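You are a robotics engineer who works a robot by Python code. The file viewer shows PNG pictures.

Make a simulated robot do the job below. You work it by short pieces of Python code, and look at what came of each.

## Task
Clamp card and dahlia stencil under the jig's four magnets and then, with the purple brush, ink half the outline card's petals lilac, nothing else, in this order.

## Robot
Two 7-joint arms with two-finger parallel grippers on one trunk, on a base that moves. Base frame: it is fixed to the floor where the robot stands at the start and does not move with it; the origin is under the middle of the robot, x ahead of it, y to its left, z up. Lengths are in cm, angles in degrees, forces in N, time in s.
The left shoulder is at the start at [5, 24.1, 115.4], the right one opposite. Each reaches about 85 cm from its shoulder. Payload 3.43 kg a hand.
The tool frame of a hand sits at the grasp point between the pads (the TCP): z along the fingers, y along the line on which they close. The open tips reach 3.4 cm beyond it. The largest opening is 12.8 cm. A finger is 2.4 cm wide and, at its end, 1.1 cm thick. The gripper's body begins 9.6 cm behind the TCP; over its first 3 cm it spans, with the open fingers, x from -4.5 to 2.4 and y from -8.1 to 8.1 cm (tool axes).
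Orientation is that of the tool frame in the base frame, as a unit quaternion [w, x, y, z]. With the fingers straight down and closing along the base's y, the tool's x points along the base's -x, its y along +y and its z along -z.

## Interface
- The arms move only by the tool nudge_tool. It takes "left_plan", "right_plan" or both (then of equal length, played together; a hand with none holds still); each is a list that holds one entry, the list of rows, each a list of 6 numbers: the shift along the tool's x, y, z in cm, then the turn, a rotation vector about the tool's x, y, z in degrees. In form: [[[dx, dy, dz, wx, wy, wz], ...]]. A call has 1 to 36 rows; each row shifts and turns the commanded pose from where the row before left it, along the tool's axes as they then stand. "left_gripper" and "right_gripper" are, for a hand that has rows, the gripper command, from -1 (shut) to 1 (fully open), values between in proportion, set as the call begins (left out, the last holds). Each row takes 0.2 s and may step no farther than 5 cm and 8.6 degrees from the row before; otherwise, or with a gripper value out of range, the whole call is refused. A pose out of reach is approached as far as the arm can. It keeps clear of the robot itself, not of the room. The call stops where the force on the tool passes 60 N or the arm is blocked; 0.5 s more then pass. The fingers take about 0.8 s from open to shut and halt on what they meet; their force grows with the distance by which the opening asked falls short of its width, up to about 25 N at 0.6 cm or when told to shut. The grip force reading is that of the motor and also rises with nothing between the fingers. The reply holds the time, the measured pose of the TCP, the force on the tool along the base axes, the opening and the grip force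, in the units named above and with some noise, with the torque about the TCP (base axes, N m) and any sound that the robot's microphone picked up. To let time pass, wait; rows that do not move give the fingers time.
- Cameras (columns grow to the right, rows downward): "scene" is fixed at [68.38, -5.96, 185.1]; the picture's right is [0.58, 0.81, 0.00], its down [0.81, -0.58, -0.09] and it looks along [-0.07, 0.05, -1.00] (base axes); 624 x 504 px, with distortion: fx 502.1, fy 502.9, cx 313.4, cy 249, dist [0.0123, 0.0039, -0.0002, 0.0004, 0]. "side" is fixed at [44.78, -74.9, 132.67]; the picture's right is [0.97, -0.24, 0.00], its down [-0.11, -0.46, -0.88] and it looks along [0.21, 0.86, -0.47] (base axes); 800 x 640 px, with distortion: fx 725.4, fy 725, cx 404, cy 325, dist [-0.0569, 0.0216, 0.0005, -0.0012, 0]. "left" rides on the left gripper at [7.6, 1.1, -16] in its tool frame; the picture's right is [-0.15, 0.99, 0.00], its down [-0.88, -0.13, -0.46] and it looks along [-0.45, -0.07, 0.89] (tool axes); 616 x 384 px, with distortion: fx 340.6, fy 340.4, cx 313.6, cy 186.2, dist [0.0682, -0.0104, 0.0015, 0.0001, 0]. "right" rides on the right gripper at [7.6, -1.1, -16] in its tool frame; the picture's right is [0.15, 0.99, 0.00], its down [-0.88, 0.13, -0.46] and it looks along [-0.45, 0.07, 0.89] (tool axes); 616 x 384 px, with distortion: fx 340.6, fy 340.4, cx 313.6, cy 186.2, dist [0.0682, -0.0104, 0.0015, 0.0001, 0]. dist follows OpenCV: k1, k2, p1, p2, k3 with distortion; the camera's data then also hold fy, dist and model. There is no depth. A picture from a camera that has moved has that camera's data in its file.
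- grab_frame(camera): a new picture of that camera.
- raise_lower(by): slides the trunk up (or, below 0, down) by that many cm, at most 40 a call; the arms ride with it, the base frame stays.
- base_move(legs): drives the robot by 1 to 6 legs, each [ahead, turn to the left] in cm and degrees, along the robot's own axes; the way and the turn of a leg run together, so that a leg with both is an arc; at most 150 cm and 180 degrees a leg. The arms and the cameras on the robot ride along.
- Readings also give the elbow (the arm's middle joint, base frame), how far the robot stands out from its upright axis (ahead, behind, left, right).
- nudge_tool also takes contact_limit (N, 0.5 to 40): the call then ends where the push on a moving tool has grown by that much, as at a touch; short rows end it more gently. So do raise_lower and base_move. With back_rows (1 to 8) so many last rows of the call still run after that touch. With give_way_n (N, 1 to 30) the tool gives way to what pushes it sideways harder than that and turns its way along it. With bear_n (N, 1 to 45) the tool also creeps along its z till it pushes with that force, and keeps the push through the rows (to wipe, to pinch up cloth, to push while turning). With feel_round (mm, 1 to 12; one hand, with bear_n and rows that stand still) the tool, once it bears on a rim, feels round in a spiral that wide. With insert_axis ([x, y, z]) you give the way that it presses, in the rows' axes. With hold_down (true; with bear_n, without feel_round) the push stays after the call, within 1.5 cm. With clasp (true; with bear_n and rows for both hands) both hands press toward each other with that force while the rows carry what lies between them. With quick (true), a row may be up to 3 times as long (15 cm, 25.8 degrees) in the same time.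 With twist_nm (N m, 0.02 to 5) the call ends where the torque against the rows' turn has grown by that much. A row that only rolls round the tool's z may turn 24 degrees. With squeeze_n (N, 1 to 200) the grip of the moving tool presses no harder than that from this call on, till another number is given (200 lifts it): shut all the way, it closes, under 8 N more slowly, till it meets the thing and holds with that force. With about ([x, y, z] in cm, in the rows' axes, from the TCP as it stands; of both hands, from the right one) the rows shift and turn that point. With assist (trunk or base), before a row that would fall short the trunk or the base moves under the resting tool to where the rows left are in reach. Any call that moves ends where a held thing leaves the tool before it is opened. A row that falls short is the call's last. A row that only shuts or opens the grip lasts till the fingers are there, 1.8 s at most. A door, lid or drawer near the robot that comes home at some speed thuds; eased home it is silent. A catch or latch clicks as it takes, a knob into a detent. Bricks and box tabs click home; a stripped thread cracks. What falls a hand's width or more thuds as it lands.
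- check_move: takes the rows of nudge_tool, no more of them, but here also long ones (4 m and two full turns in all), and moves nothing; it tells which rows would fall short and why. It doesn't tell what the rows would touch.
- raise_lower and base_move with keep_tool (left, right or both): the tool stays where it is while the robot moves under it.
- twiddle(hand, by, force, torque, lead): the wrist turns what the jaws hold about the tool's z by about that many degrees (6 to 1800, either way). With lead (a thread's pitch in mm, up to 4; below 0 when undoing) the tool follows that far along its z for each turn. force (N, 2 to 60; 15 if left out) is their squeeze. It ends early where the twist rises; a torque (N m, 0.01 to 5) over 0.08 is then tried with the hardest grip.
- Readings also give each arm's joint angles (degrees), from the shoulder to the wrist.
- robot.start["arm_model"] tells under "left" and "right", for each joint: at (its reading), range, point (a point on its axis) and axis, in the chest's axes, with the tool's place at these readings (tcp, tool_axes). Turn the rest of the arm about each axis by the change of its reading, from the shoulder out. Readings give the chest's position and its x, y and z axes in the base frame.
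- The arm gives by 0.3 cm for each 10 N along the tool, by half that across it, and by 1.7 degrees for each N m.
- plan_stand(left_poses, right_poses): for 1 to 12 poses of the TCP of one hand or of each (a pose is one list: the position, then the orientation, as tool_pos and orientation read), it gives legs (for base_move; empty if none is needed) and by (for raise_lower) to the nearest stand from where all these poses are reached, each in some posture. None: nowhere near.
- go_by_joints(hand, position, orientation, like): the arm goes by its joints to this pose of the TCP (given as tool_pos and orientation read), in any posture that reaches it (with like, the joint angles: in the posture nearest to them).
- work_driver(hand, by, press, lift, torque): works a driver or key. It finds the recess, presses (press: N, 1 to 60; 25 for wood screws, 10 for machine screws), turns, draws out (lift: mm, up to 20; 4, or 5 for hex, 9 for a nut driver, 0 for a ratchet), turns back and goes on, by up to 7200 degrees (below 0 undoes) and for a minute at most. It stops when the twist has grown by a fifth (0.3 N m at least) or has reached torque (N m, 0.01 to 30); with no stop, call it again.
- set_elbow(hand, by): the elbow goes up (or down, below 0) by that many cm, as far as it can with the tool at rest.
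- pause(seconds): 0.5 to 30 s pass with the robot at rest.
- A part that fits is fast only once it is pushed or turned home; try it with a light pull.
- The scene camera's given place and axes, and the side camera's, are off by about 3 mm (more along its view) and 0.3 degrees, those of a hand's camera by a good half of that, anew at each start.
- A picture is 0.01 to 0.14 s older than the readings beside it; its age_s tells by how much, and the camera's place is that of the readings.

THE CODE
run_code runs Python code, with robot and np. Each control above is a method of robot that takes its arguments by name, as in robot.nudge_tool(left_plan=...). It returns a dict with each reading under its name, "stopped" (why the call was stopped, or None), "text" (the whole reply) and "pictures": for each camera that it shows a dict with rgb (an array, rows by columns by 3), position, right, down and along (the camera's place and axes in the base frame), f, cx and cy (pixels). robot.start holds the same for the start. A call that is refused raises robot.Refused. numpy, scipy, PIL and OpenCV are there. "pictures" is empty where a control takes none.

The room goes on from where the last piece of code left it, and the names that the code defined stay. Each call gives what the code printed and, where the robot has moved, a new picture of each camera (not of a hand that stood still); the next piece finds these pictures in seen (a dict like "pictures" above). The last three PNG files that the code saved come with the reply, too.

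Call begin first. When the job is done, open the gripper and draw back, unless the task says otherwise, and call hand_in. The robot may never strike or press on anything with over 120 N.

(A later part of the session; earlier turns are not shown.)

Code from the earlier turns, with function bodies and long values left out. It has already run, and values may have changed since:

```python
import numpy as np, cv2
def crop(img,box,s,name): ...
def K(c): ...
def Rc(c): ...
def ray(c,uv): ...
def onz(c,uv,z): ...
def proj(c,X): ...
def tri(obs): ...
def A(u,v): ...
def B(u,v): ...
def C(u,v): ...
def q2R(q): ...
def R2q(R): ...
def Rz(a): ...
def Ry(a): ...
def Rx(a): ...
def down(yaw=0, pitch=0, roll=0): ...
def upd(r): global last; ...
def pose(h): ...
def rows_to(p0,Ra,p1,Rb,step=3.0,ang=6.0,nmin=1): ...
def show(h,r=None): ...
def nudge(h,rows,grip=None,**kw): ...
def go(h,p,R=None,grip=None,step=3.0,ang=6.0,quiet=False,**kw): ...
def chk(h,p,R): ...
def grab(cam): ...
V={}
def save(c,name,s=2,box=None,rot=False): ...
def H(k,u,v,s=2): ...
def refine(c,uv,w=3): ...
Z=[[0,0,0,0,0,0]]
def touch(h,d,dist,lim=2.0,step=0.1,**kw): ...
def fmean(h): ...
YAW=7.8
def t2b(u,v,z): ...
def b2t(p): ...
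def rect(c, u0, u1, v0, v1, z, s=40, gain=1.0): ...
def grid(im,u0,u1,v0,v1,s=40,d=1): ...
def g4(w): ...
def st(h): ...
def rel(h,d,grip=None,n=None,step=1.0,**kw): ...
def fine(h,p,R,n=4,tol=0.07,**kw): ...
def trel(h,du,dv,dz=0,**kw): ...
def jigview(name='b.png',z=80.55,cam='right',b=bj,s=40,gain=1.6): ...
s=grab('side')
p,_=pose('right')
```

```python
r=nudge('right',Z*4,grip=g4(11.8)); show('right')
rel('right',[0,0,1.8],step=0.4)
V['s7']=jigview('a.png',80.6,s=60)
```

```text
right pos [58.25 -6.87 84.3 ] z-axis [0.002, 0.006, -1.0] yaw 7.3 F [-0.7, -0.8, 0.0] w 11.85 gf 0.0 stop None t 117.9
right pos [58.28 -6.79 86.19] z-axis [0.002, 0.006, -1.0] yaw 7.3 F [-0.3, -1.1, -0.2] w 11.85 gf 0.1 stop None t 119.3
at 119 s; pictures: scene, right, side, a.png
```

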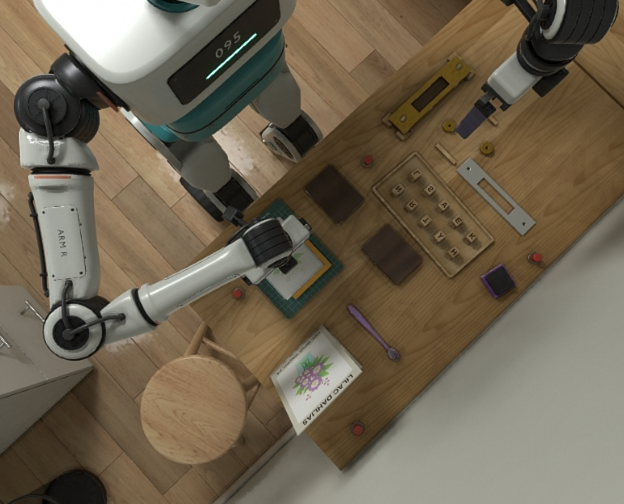

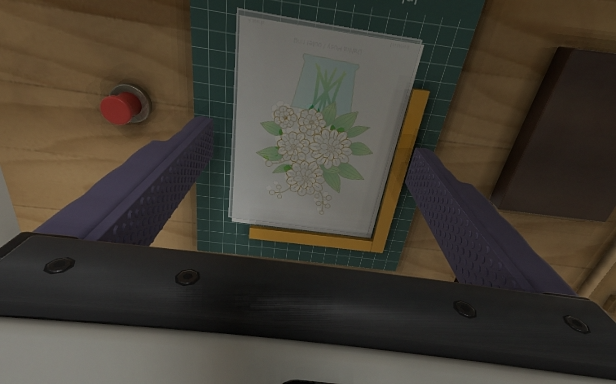

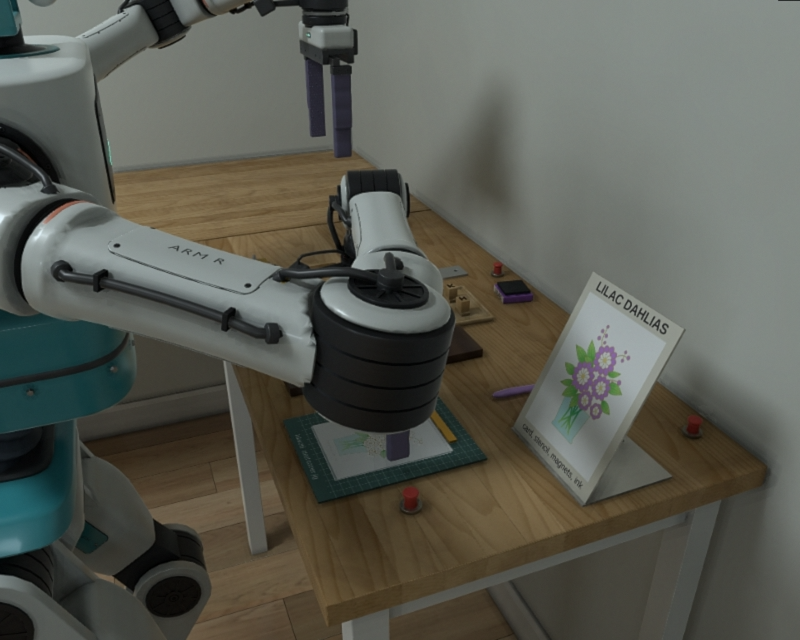

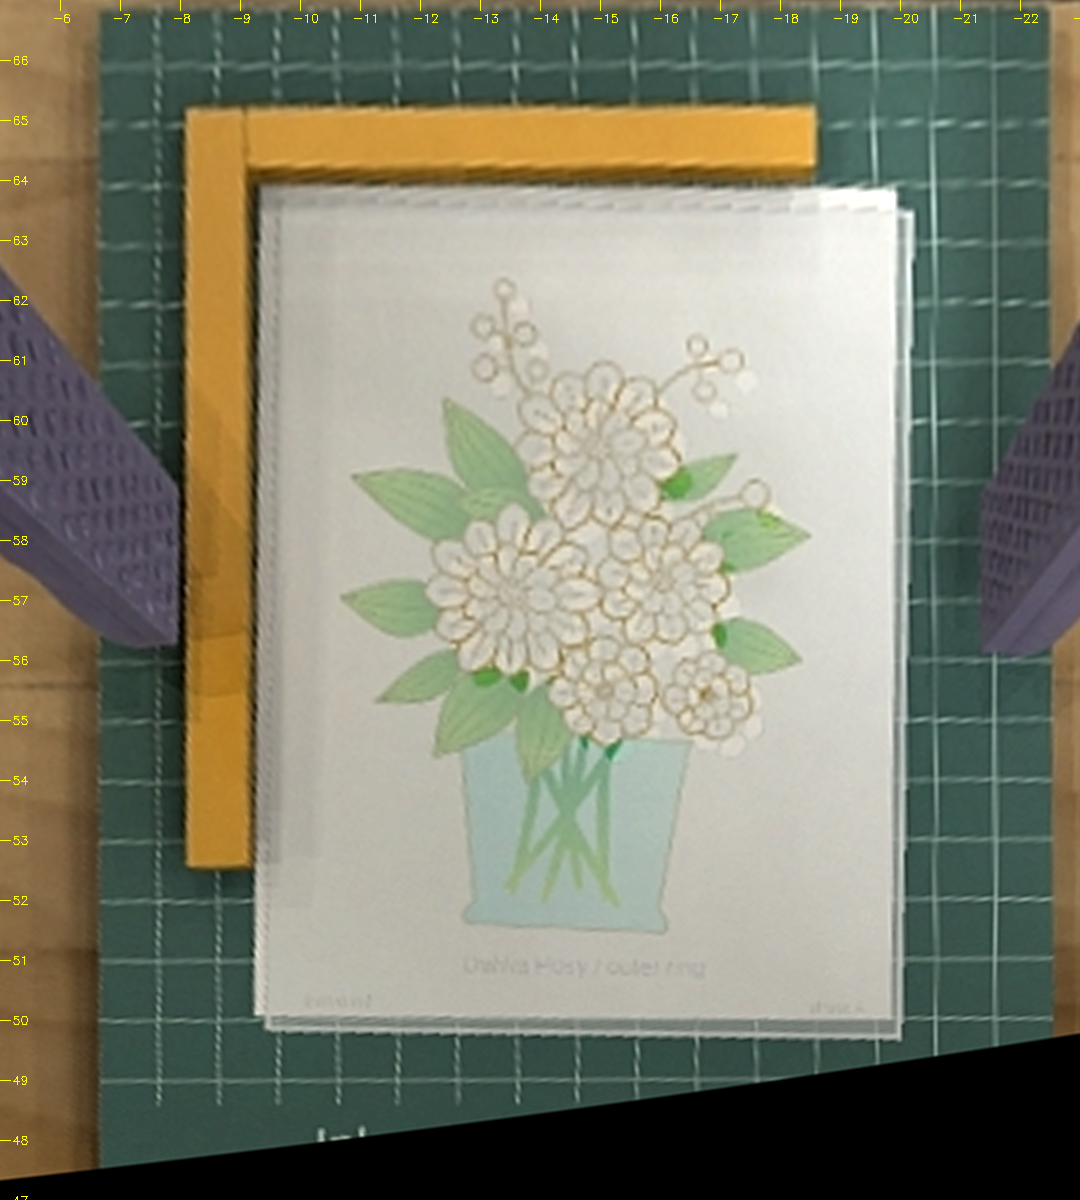

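```python
r=nudge('right',Z*6,grip=-1,squeeze_n=200); show('right')
go('right',t2b(48.0,-14.5,85.6),down(YAW),step=2)
fine('right',t2b(48.0,-14.5,84.6),down(YAW))
r=touch('right',[0,0,-1],1.0,lim=2.5); st('right')
r=nudge('right',Z*3,bear_n=1.5); show('right'); st('right')
p,_=pose('right'); du=48.9-b2t(p)[0]
trel('right',du,0,step=0.1,bear_n=1.5)
c=jigview('a.png',80.6,b=(47,58,-23,-6),s=60)
```

```text
right pos [58.29 -6.79 86.2 ] z-axis [0.004, 0.006, -1.0] yaw 7.7 F [-0.1, -0.6, 0.0] w 0.03 gf 19.7 stop None t 121.8
right pos [49.67 -8.05 85.57] z-axis [0.002, -0.002, -1.0] yaw 7.8 F [1.4, 0.6, -0.3] w 0.03 gf 19.6 stop None t 123.2
right pos [49.53 -7.82 84.68] z-axis [0.0, -0.002, -1.0] yaw 7.7 F [0.6, 0.1, 0.5] w 0.03 gf 19.7 stop None t 125.1
  table coords [ 48.01 -14.47  84.68]
right pos [49.5  -7.9  83.98] z-axis [0.0, -0.002, -1.0] yaw 7.7 F [-0.7, -0.1, 0.5] w 0.03 gf 19.6 stop stopped in row 9 (right hand): the force on the tool changed by as much as was asked; the commanded pose now lies on the row's line, as far along as the tool got t 127.4
  table coords [ 47.97 -14.54  83.98]
right pos [49.5  -7.9  83.98] z-axis [0.0, -0.002, -1.0] yaw 7.8 F [-0.6, -0.6, 3.2] w 0.03 gf 19.3 stop None t 128.2
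  table coords [ 47.97 -14.54  83.98]
right pos [50.22 -7.76 83.9 ] z-axis [0.0, -0.002, -1.0] yaw 7.8 F [-3.0, -0.7, 2.8] w 0.03 gf 19.6 stop None t 130.4
  table coords [ 48.7 -14.5  83.9]
at 130 s; pictures: scene, right, side, a.png
```

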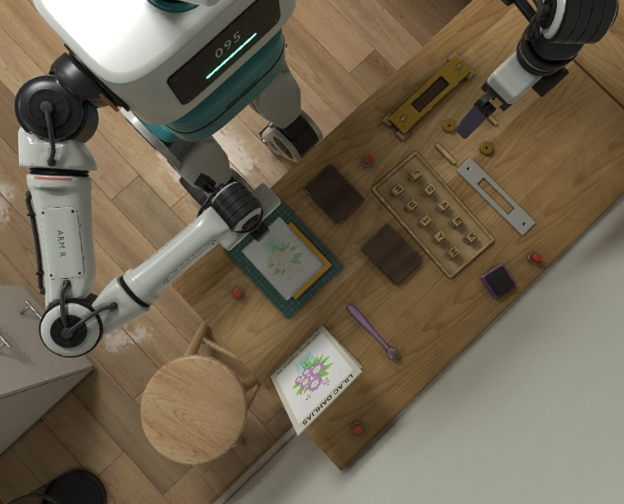

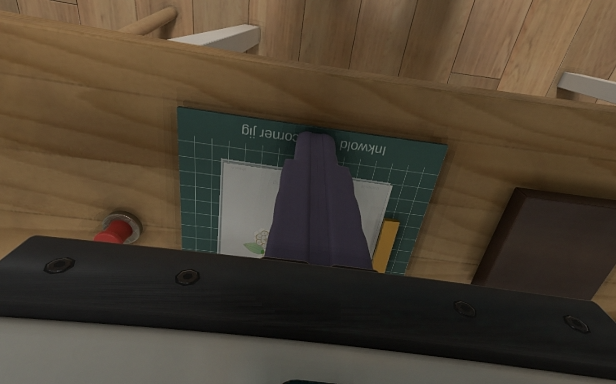

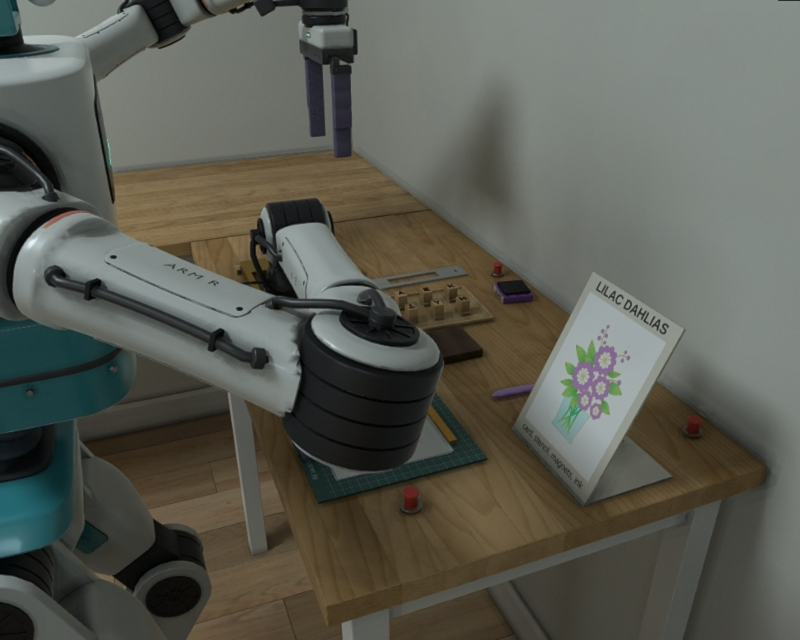

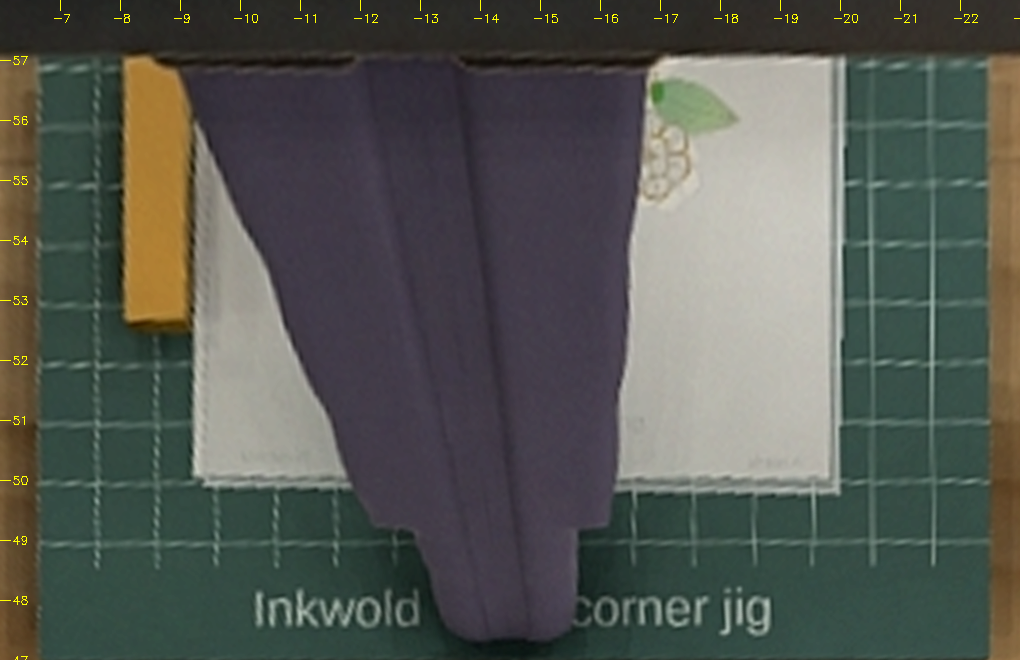

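```python
trel('right',0.3,0,step=0.06,bear_n=1.5)
c=jigview('a.png',80.6,b=(47,58,-23,-6),s=60)
```

```text
right pos [50.51 -7.75 83.9 ] z-axis [0.0, -0.002, -1.0] yaw 7.8 F [-2.9, -1.1, 3.0] w 0.03 gf 19.4 stop None t 131.6
  table coords [ 48.99 -14.53  83.9 ]
at 132 s; pictures: scene, side, a.png
```

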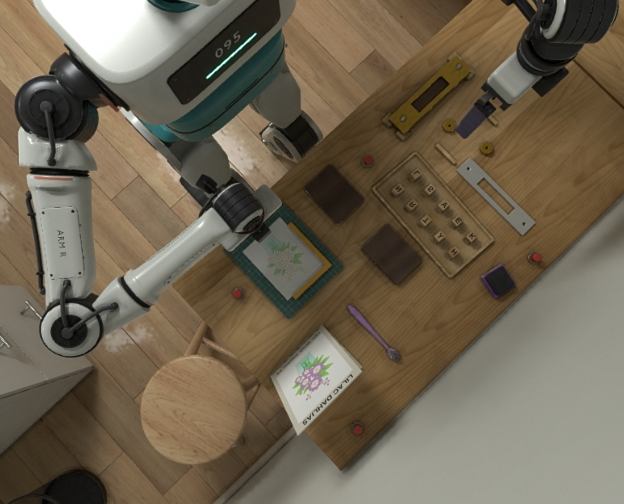

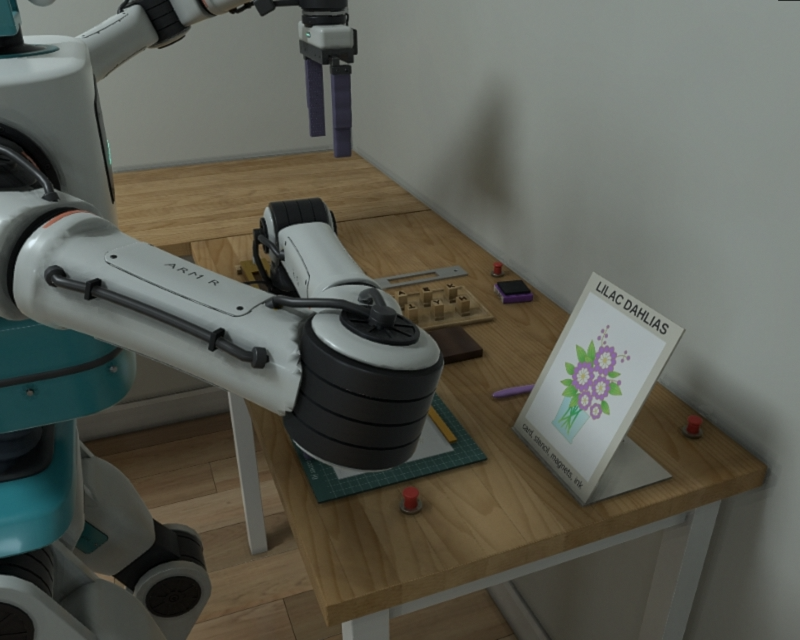

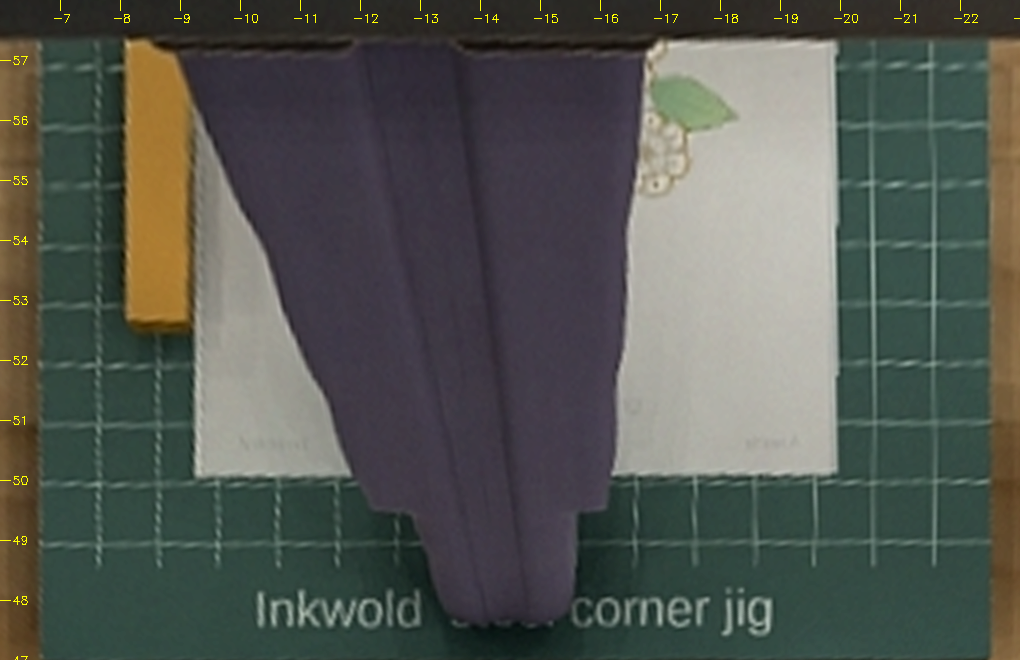

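```python
trel('right',0.08,0,n=2,bear_n=1.5)
c=jigview('a.png',80.6,b=(47,58,-23,-6),s=60)
trel('right',-0.3,0,0.0,n=2)
trel('right',0,0,1.6)
go('right',t2b(57.5,-21.7,85.6),down(YAW),step=2)
fine('right',t2b(57.5,-21.7,84.6),down(YAW))
r=touch('right',[0,0,-1],1.0,lim=2.5); st('right')
r=nudge('right',Z*3,bear_n=1.5); show('right'); st('right')
p,_=pose('right'); dv=-20.95-b2t(p)[1]
trel('right',0,dv,step=0.1,bear_n=1.5)
c=jigview('b.png',80.6,s=50)
```

```text
right pos [50.55 -7.77 83.91] z-axis [-0.01, -0.001, -1.0] yaw 7.9 F [-4.1, 0.4, 1.6] w 0.03 gf 19.7 stop None t 132.2
  table coords [ 49.03 -14.56  83.91]
right pos [50.52 -7.78 83.91] z-axis [-0.006, -0.002, -1.0] yaw 7.8 F [0.0, -0.3, 0.8] w 0.03 gf 19.7 stop None t 132.7
  table coords [ 49.   -14.56  83.91]
right pos [50.45 -7.72 85.4 ] z-axis [-0.004, 0.002, -1.0] yaw 7.9 F [0.5, -0.6, 0.9] w 0.03 gf 19.7 stop None t 133.5
  table coords [ 48.94 -14.5   85.4 ]
right pos [ 59.83 -13.6   85.59] z-axis [-0.004, -0.0, -1.0] yaw 7.8 F [0.5, -0.2, 0.2] w 0.03 gf 19.2 stop None t 135.1
right pos [ 59.98 -13.78  84.76] z-axis [-0.002, -0.002, -1.0] yaw 7.5 F [-0.3, -0.5, 0.1] w 0.03 gf 19.3 stop None t 137.3
  table coords [ 57.55 -21.79  84.76]
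right pos [ 60.03 -13.59  83.87] z-axis [-0.002, -0.002, -1.0] yaw 7.5 F [-0.4, -0.4, -0.9] w 0.03 gf 20.0 stop stopped in row 10 (right hand): the force on the tool changed by as much as was asked; the commanded pose now lies on the row's line, as far along as the tool got t 139.8
  table coords [ 57.63 -21.61  83.87]
right pos [ 60.03 -13.59  83.87] z-axis [0.0, -0.002, -1.0] yaw 7.5 F [-0.2, -0.4, 1.9] w 0.03 gf 20.0 stop None t 140.5
  table coords [ 57.63 -21.61  83.87]
right pos [ 59.81 -13.09  83.89] z-axis [-0.002, -0.002, -1.0] yaw 7.5 F [0.0, -0.4, 0.1] w 0.03 gf 19.6 stop None t 142.3
  table coords [ 57.48 -21.09  83.89]
at 142 s; pictures: scene, right, side, a.png, b.png
```

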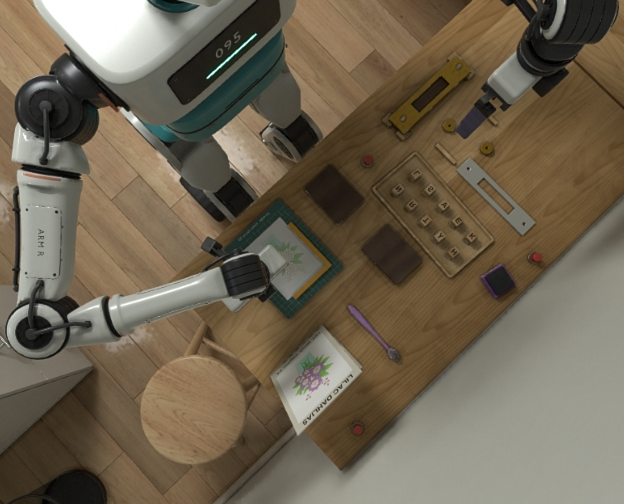

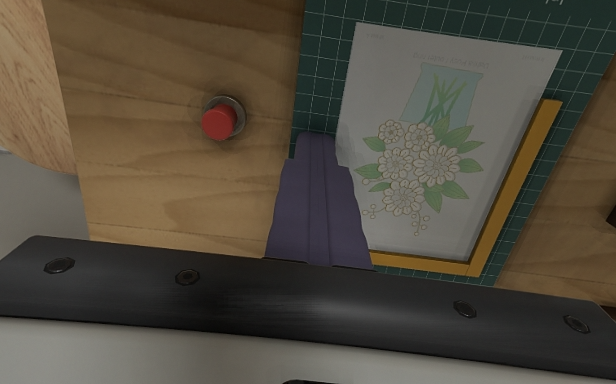

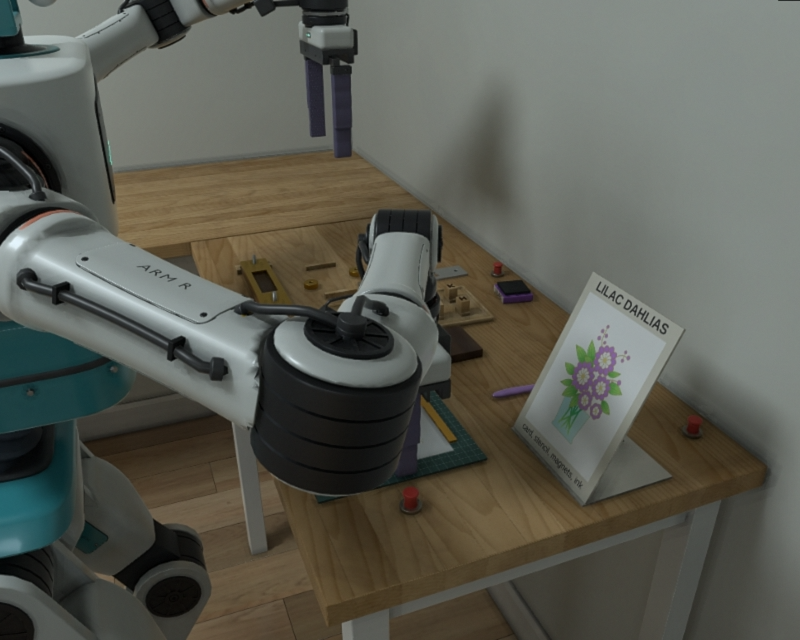

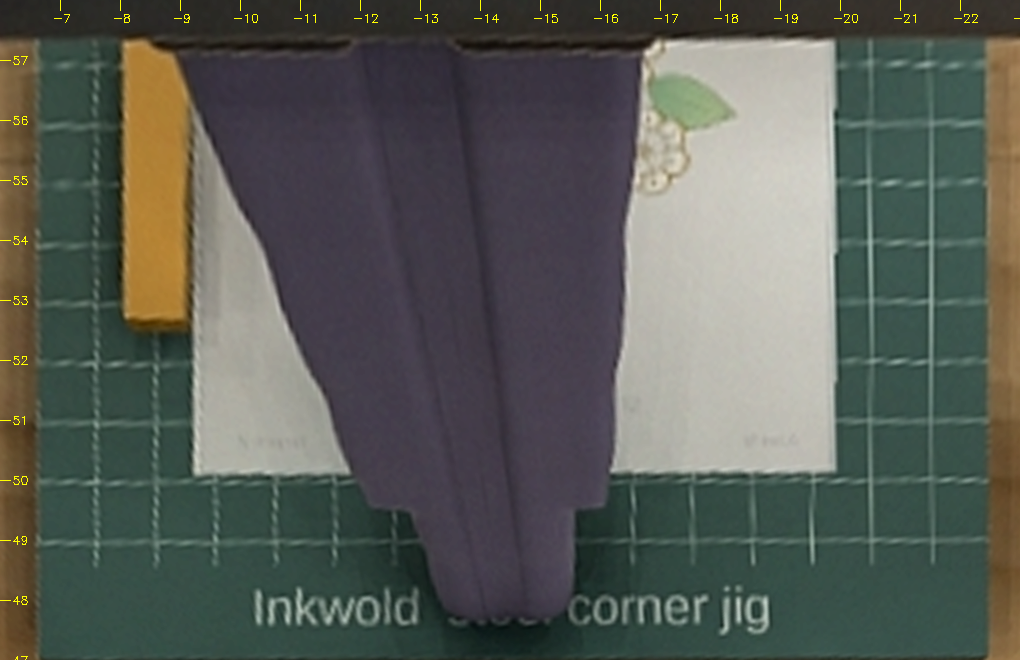

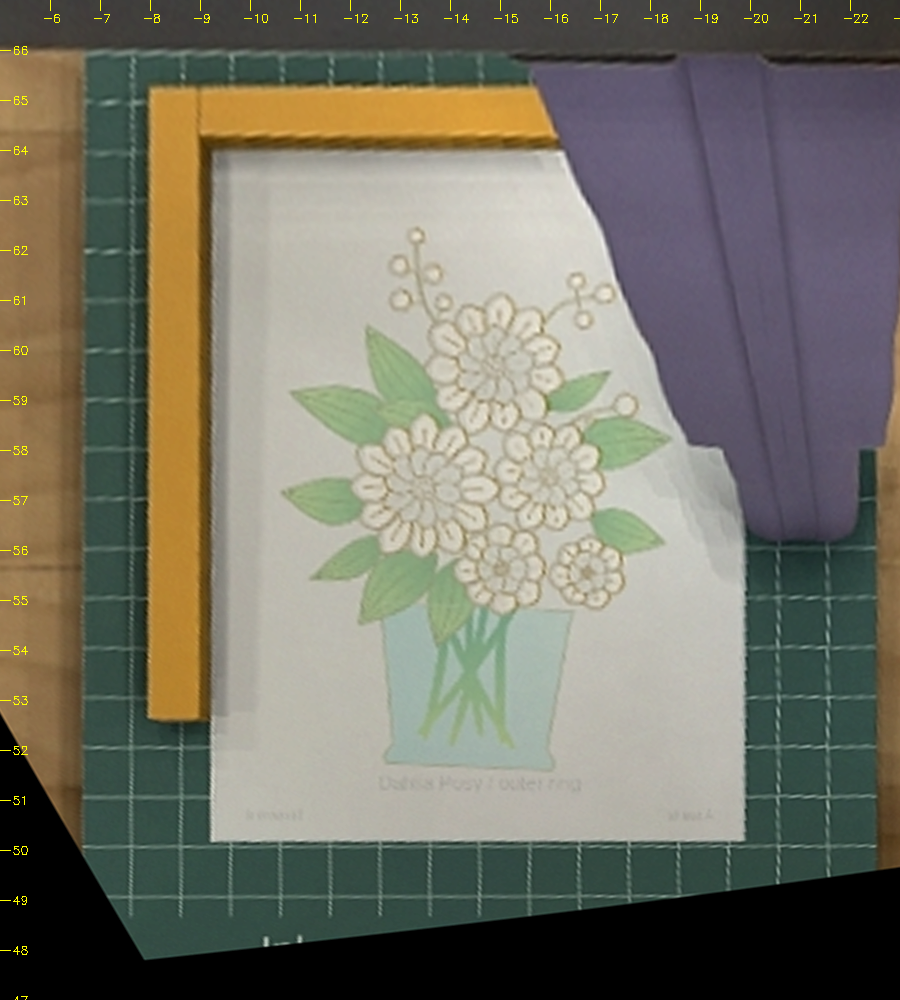

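```python
trel('right',0,0.15,n=3,bear_n=1.5)
trel('right',0,-0.4,0.0,n=2)
trel('right',0,0,1.6)
go('right',t2b(58,-14.5,85.6),down(YAW),grip=1,step=2)
nudge('right',Z*2)
V['stin']=jigview('a.png',80.6,b=(49,66,-21.5,-7.5),s=60)
c=jigview('b.png',80.6,b=(54,63,-19,-11),s=110)
```

```text
right pos [ 59.79 -13.06  83.89] z-axis [0.0, -0.004, -1.0] yaw 7.3 F [-0.3, -1.3, 3.1] w 0.03 gf 19.7 stop None t 143.0
  table coords [ 57.46 -21.05  83.89]
right pos [ 59.89 -13.19  83.86] z-axis [-0.0, 0.004, -1.0] yaw 7.7 F [-0.7, 1.5, 2.4] w 0.03 gf 19.8 stop None t 143.9
  table coords [ 57.55 -21.2   83.86]
right pos [ 59.88 -13.3   85.36] z-axis [0.002, 0.002, -1.0] yaw 7.6 F [0.7, -0.2, 0.2] w 0.03 gf 19.7 stop None t 144.7
  table coords [ 57.52 -21.3   85.36]
right pos [59.33 -6.62 85.52] z-axis [0.0, -0.004, -1.0] yaw 7.9 F [0.4, -0.3, -0.8] w 12.76 gf 0.0 stop None t 145.9
at 146 s; pictures: scene, right, side, a.png, b.png
```

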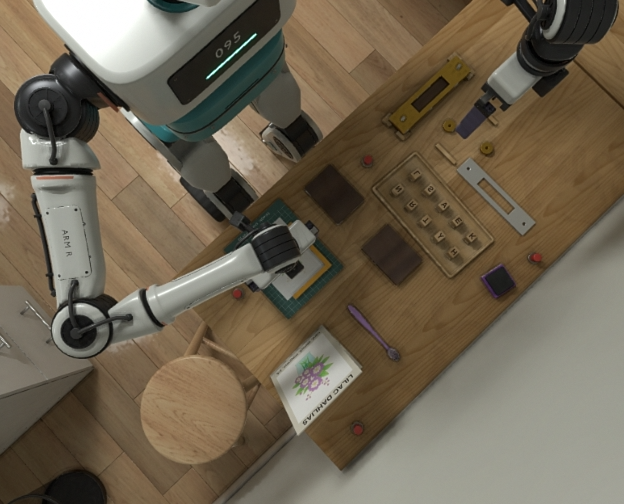

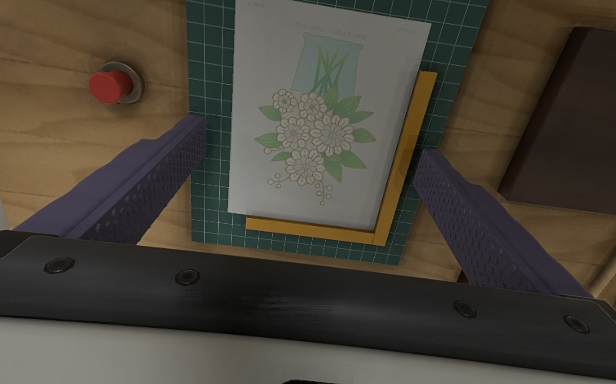

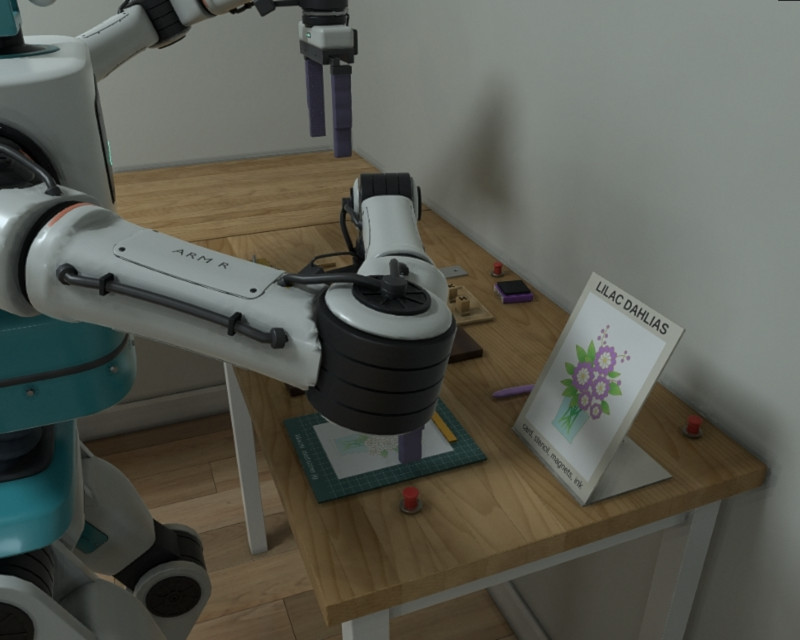

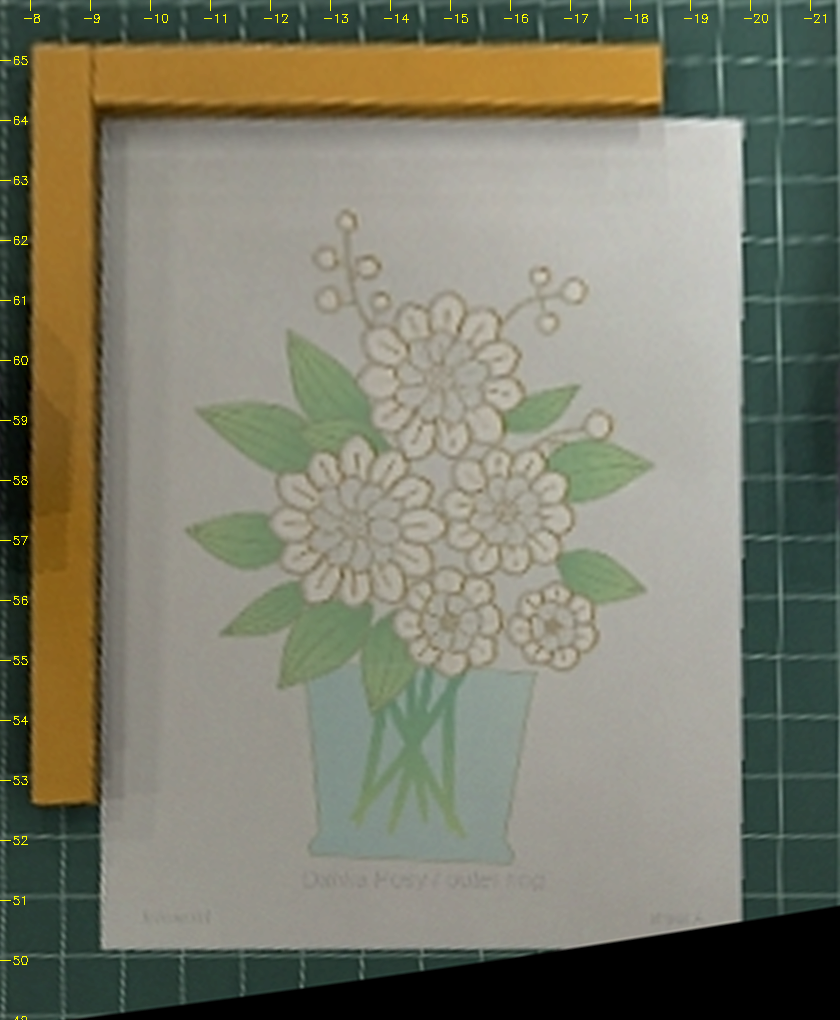

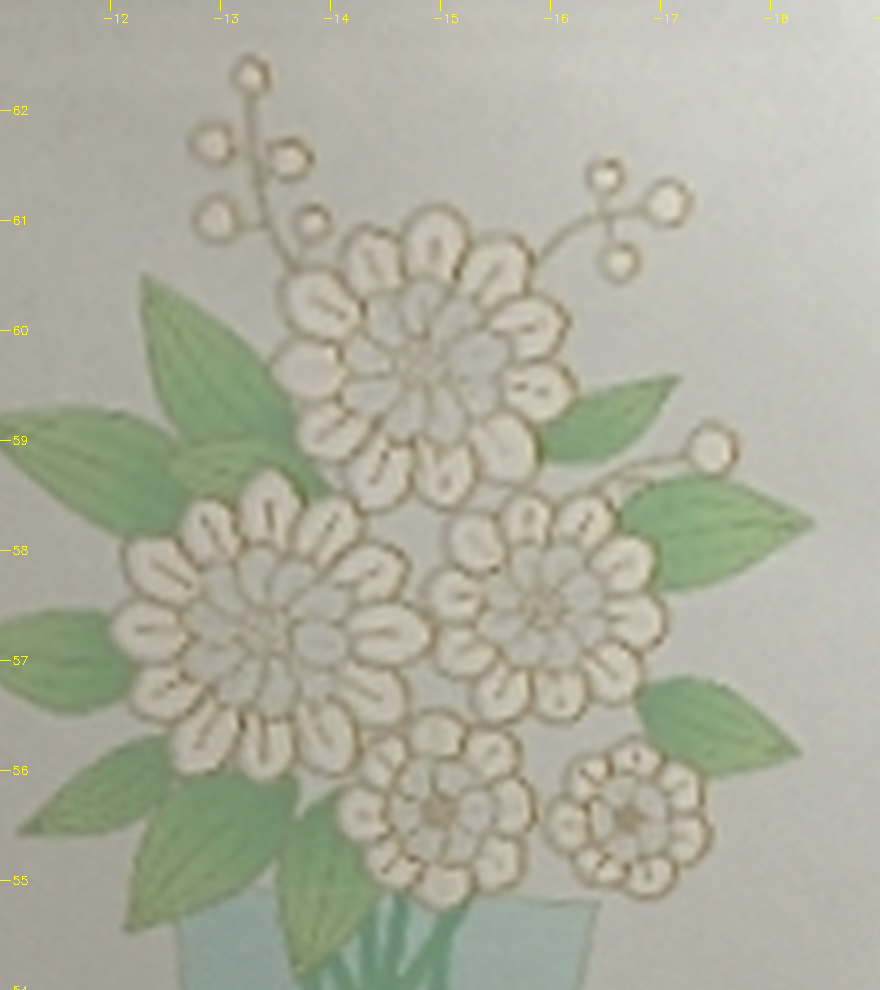

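```python
go('right',t2b(58,-14.5,88),down(YAW))
go('right',t2b(56,-26.4,88),down(YAW),grip=g4(6))
V['m1a']=grab('right'); save(V['m1a'],'a.png',5,(250,70,380,190))
def redblob(c,near,r=25):
    im=c['rgb'].astype(float); m=(im[...,0]>1.9*im[...,1])&(im[...,0]>1.9*im[...,2])&(im[...,0]>40)
    yy,xx=np.nonzero(m); k=(xx-near[0])**2+(yy-near[1])**2<r*r
    return xx[k],yy[k]
save(V['s6'],'b.png',8,(60,70,160,160))
save(V['p1'] if False else V['stin'],'c.png',8,(70,40,170,130))
```

```text
right pos [59.53 -6.59 88.18] z-axis [-0.002, -0.0, -1.0] yaw 8.0 F [0.2, -0.1, -0.9] w 12.76 gf 0.1 stop None t 147.1
right pos [ 58.88 -18.38  88.03] z-axis [-0.0, 0.004, -1.0] yaw 7.7 F [-0.4, -0.8, -0.7] w 6.0 gf 0.0 stop None t 148.3
at 148 s; pictures: scene, right, side, a.png, b.png, c.png
```

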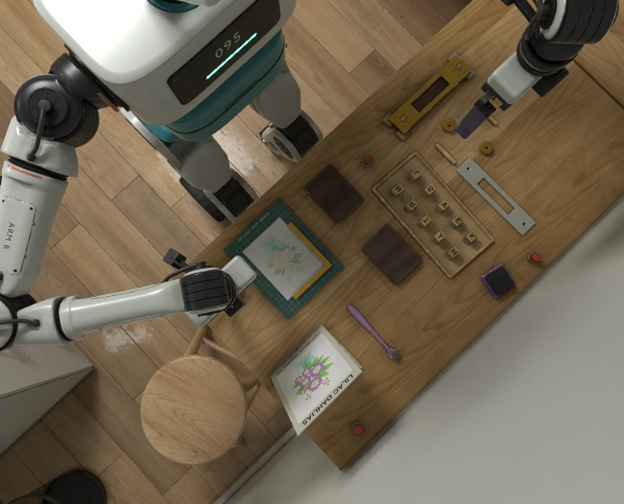

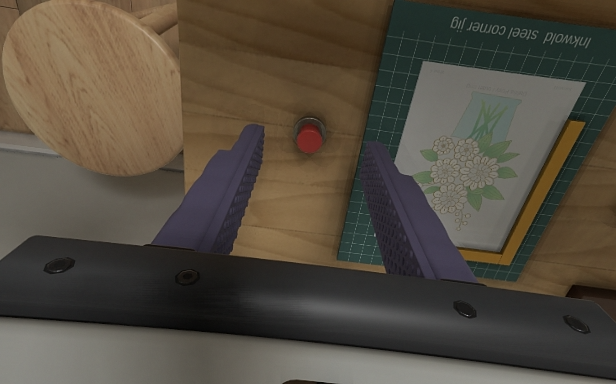

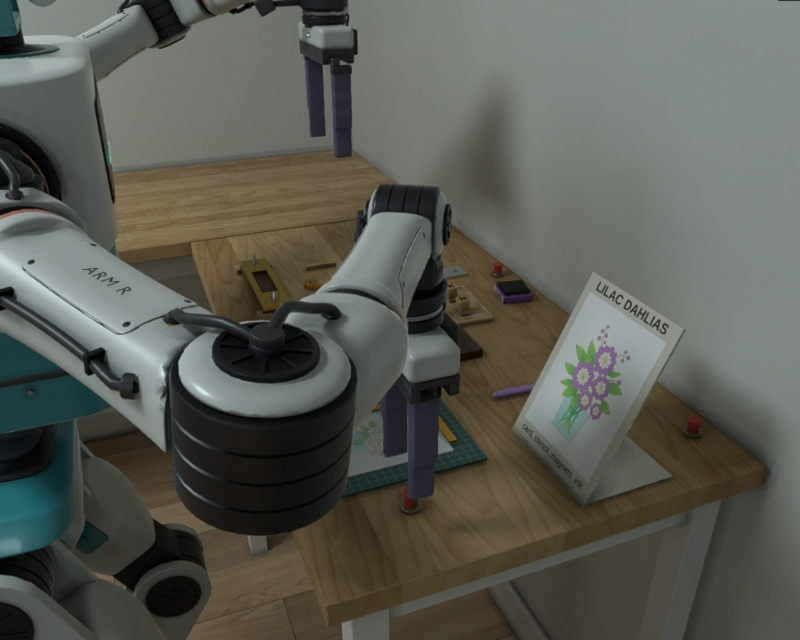

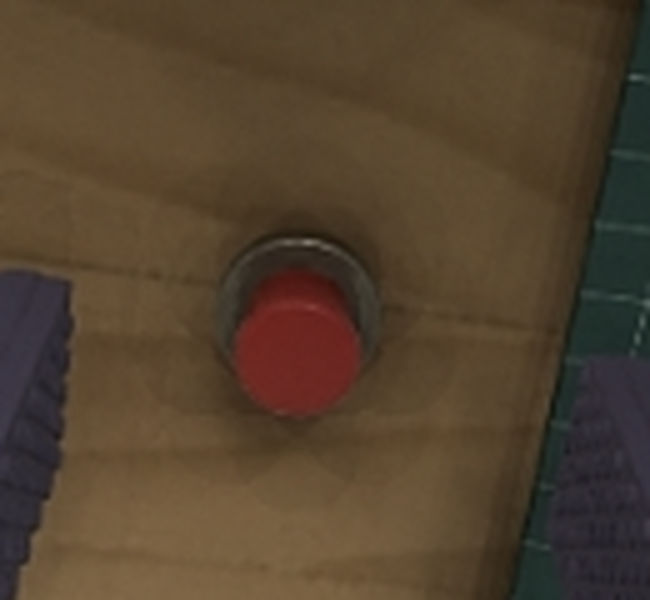

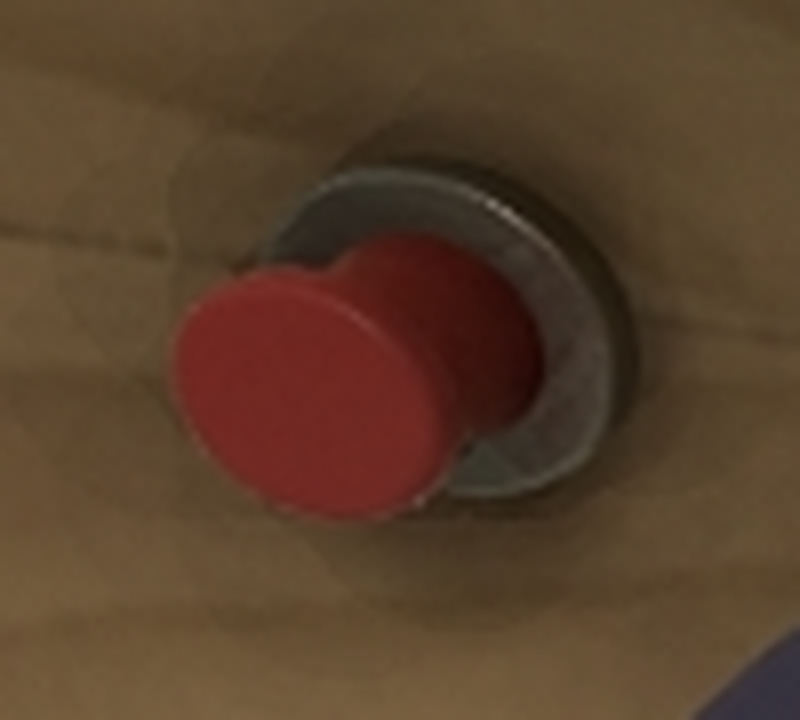

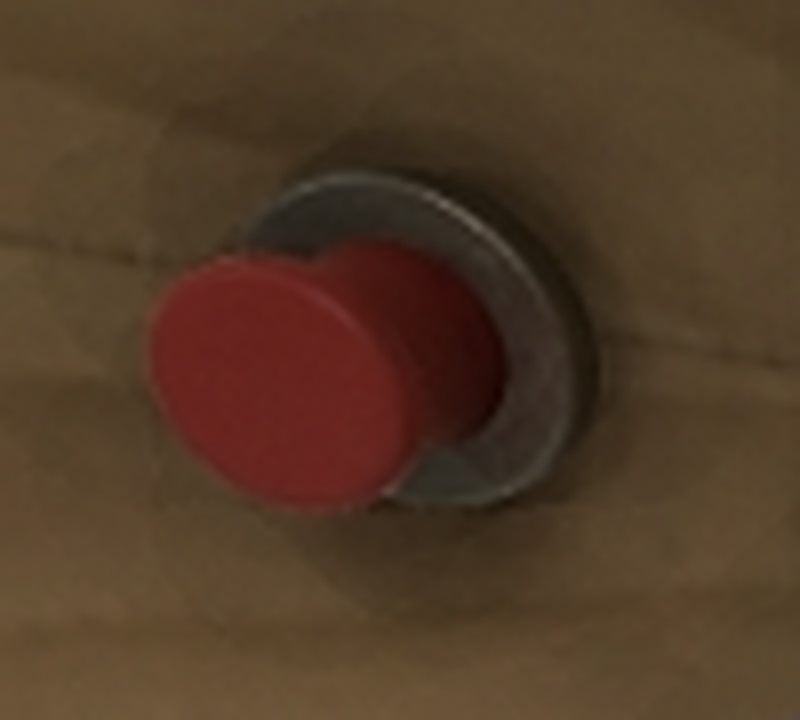

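```python
def Q(c,box,s,u,v): return (c,(box[0]+(u+.5)/s-.5,box[1]+(v+.5)/s-.5))
top=[Q(V['m1a'],(250,70),5,299,358),Q(V['s6'],(60,70),8,308,393),Q(V['stin'],(70,40),8,283,383)]
X,e=tri(top);print('top',b2t(X),e)
disc=[Q(V['m1a'],(250,70),5,298,318),Q(V['s6'],(60,70),8,440,333),Q(V['stin'],(70,40),8,410,340)]
X2,e=tri(disc);print('disc',b2t(X2),e)
print('cap d',np.linalg.norm(onz(*Q(V['m1a'],(250,70),5,236,355),X[2])-onz(*Q(V['m1a'],(250,70),5,362,360),X[2])))
print('disc d',np.linalg.norm(onz(*Q(V['m1a'],(250,70),5,216,315),X2[2])-onz(*Q(V['m1a'],(250,70),5,381,320),X2[2])))
print('mag2',b2t(onz(*H('card1',901,207),X[2])),b2t(onz(*H('g2',964,357),X[2])))
print('mag3',b2t(onz(*A(1010,413),82.1)),'mag4',b2t(onz(*A(474,929),82.1)),'mag1 by scene',b2t(onz(*A(112,522),82.1)),'mag2 by scene',b2t(onz(*A(505,120),82.1)))
```

```text
top [ 55.92 -26.31  82.22] [0.04, 0.08, 0.04]
disc [ 55.95 -26.33  80.5 ] [0.03, 0.06, 0.03]
cap d 1.6801655726268248
disc d 2.3472716104235283
mag2 [53.94 12.37 82.22] [53.92 12.39 82.22]
mag3 [93.01 23.06 82.1 ] mag4 [ 92.59 -27.31  82.1 ] mag1 by scene [ 56.28 -26.59  82.1 ] mag2 by scene [54.61 12.19 82.1 ]
at 148 s; pictures: none, as the robot has not moved
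```

```python
go('right',t2b(55.93,-26.32,86.3),down(YAW),grip=g4(4))
fine('right',t2b(55.93,-26.32,86.0),down(YAW))
go('right',t2b(55.93,-26.32,84.35),down(YAW),step=0.4,contact_limit=4); st('right')
r=nudge('right',Z*5,grip=-1,squeeze_n=15); show('right')
r=nudge('right',Z*2); show('right')
zg=pose('right')[0][2]
rel('right',[0,0,3.0],step=0.5)
V['m1b']=grab('right'); save(V['m1b'],'a.png',5,(250,70,380,190))
```

```text
right pos [ 59.04 -18.67  86.28] z-axis [-0.0, 0.002, -1.0] yaw 7.7 F [-0.2, -0.2, 0.0] w 3.97 gf 0.1 stop None t 149.0
right pos [ 59.14 -18.41  85.95] z-axis [-0.001, 0.008, -1.0] yaw 7.6 F [0.2, 0.1, 0.1] w 3.97 gf 0.1 stop None t 151.0
  table coords [ 56.09 -26.27  85.95]
right pos [ 58.97 -18.53  84.37] z-axis [0.0, -0.002, -1.0] yaw 8.1 F [0.9, -1.0, -0.3] w 3.97 gf 0.0 stop None t 152.4
  table coords [ 55.91 -26.36  84.37]
right pos [ 58.98 -18.53  84.36] z-axis [0.0, -0.002, -1.0] yaw 8.0 F [0.1, -0.2, 0.0] w 1.57 gf 15.0 stop None t 154.8
right pos [ 58.98 -18.53  84.36] z-axis [0.0, -0.002, -1.0] yaw 8.0 F [0.3, -0.7, 0.3] w 1.57 gf 15.5 stop None t 155.3
right pos [ 58.94 -18.52  87.26] z-axis [0.0, -0.002, -1.0] yaw 8.0 F [0.1, 0.1, 0.2] w 1.57 gf 15.2 stop None t 156.9
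at 157 s; pictures: scene, right, side, a.png
```

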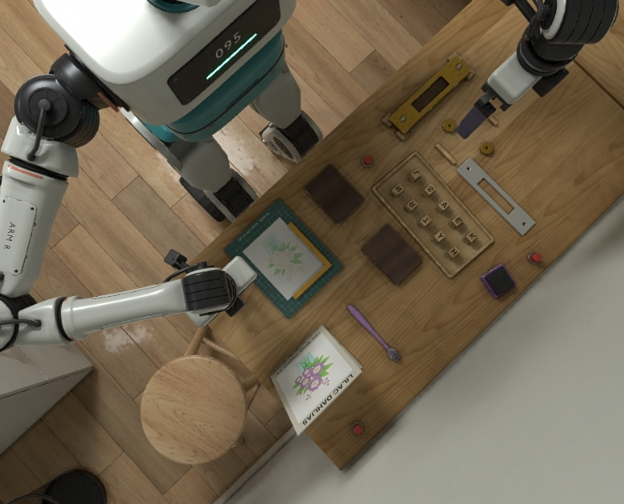

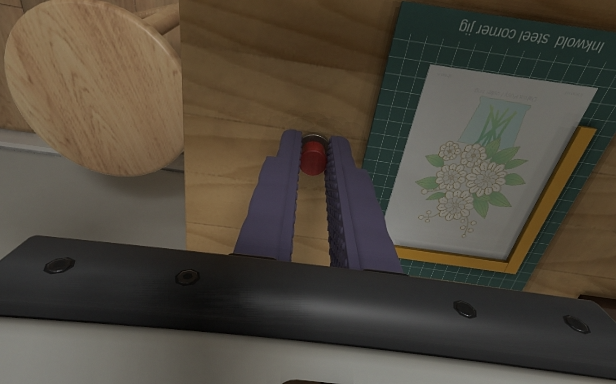

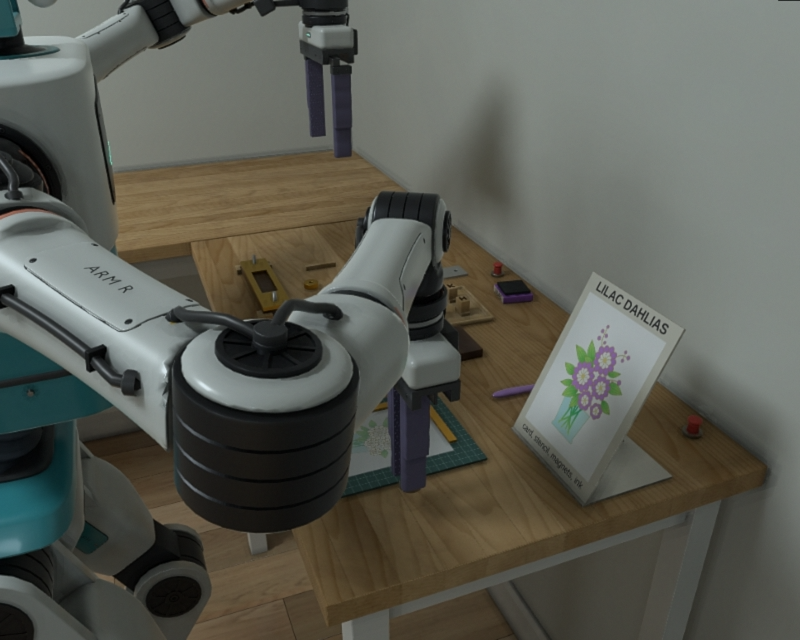

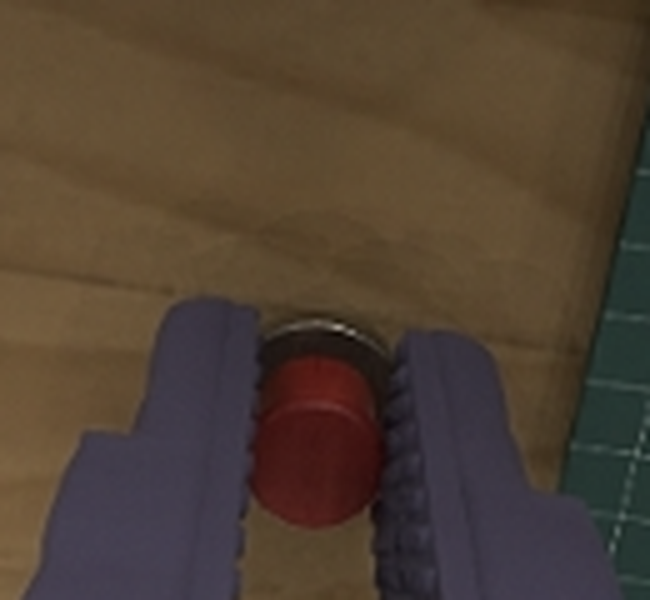

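```python
def place_mag(h,u,v,R,zc,off=np.zeros(3)):
    # off: TCP minus magnet axis (horizontal), zc: expected TCP z at contact
    tgt=t2b(u,v,zc)+off
    go(h,tgt+[0,0,2.6],R,step=2.5)
    go(h,tgt+[0,0,1.2],R,step=0.5,quiet=True)
    fine(h,tgt+[0,0,1.0],R)
    r=touch(h,[0,0,-1],1.4,lim=3,step=0.07); st(h)
    print(r['text'].split('\n')[-1], [l for l in r['text'].split('\n') if 'sound' in l or 'heard' in l])
    print('mean F',fmean(h))
place_mag('right',62.3,-18.3,down(YAW),84.76)
V['m1c']=grab('right'); save(V['m1c'],'a.png',3,(200,20,520,280))
```

```text
right pos [64.12 -9.58 87.44] z-axis [0.001, -0.008, -1.0] yaw 8.0 F [0.9, 0.2, -0.3] w 1.57 gf 14.5 stop None t 158.3
right pos [64.27 -9.73 85.74] z-axis [-0.004, 0.002, -1.0] yaw 7.6 F [0.2, -0.1, 0.0] w 1.57 gf 14.7 stop None t 162.0
  table coords [ 62.35 -18.36  85.74]
right pos [64.07 -9.6  85.16] z-axis [-0.002, -0.0, -1.0] yaw 7.7 F [-0.7, 1.4, -0.8] w 1.57 gf 14.9 stop stopped in row 11 (right hand): the force on the tool changed by as much as was asked; the commanded pose now lies on the row's line, as far along as the tool got t 164.7
  table coords [ 62.17 -18.21  85.16]
stopped in row 11 (right hand): the force on the tool changed by as much as was asked; the commanded pose now lies on the row's line, as far along as the tool got []
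mean F [ 0.   0.4 -0.3]
at 165 s; pictures: scene, right, side, a.png
```

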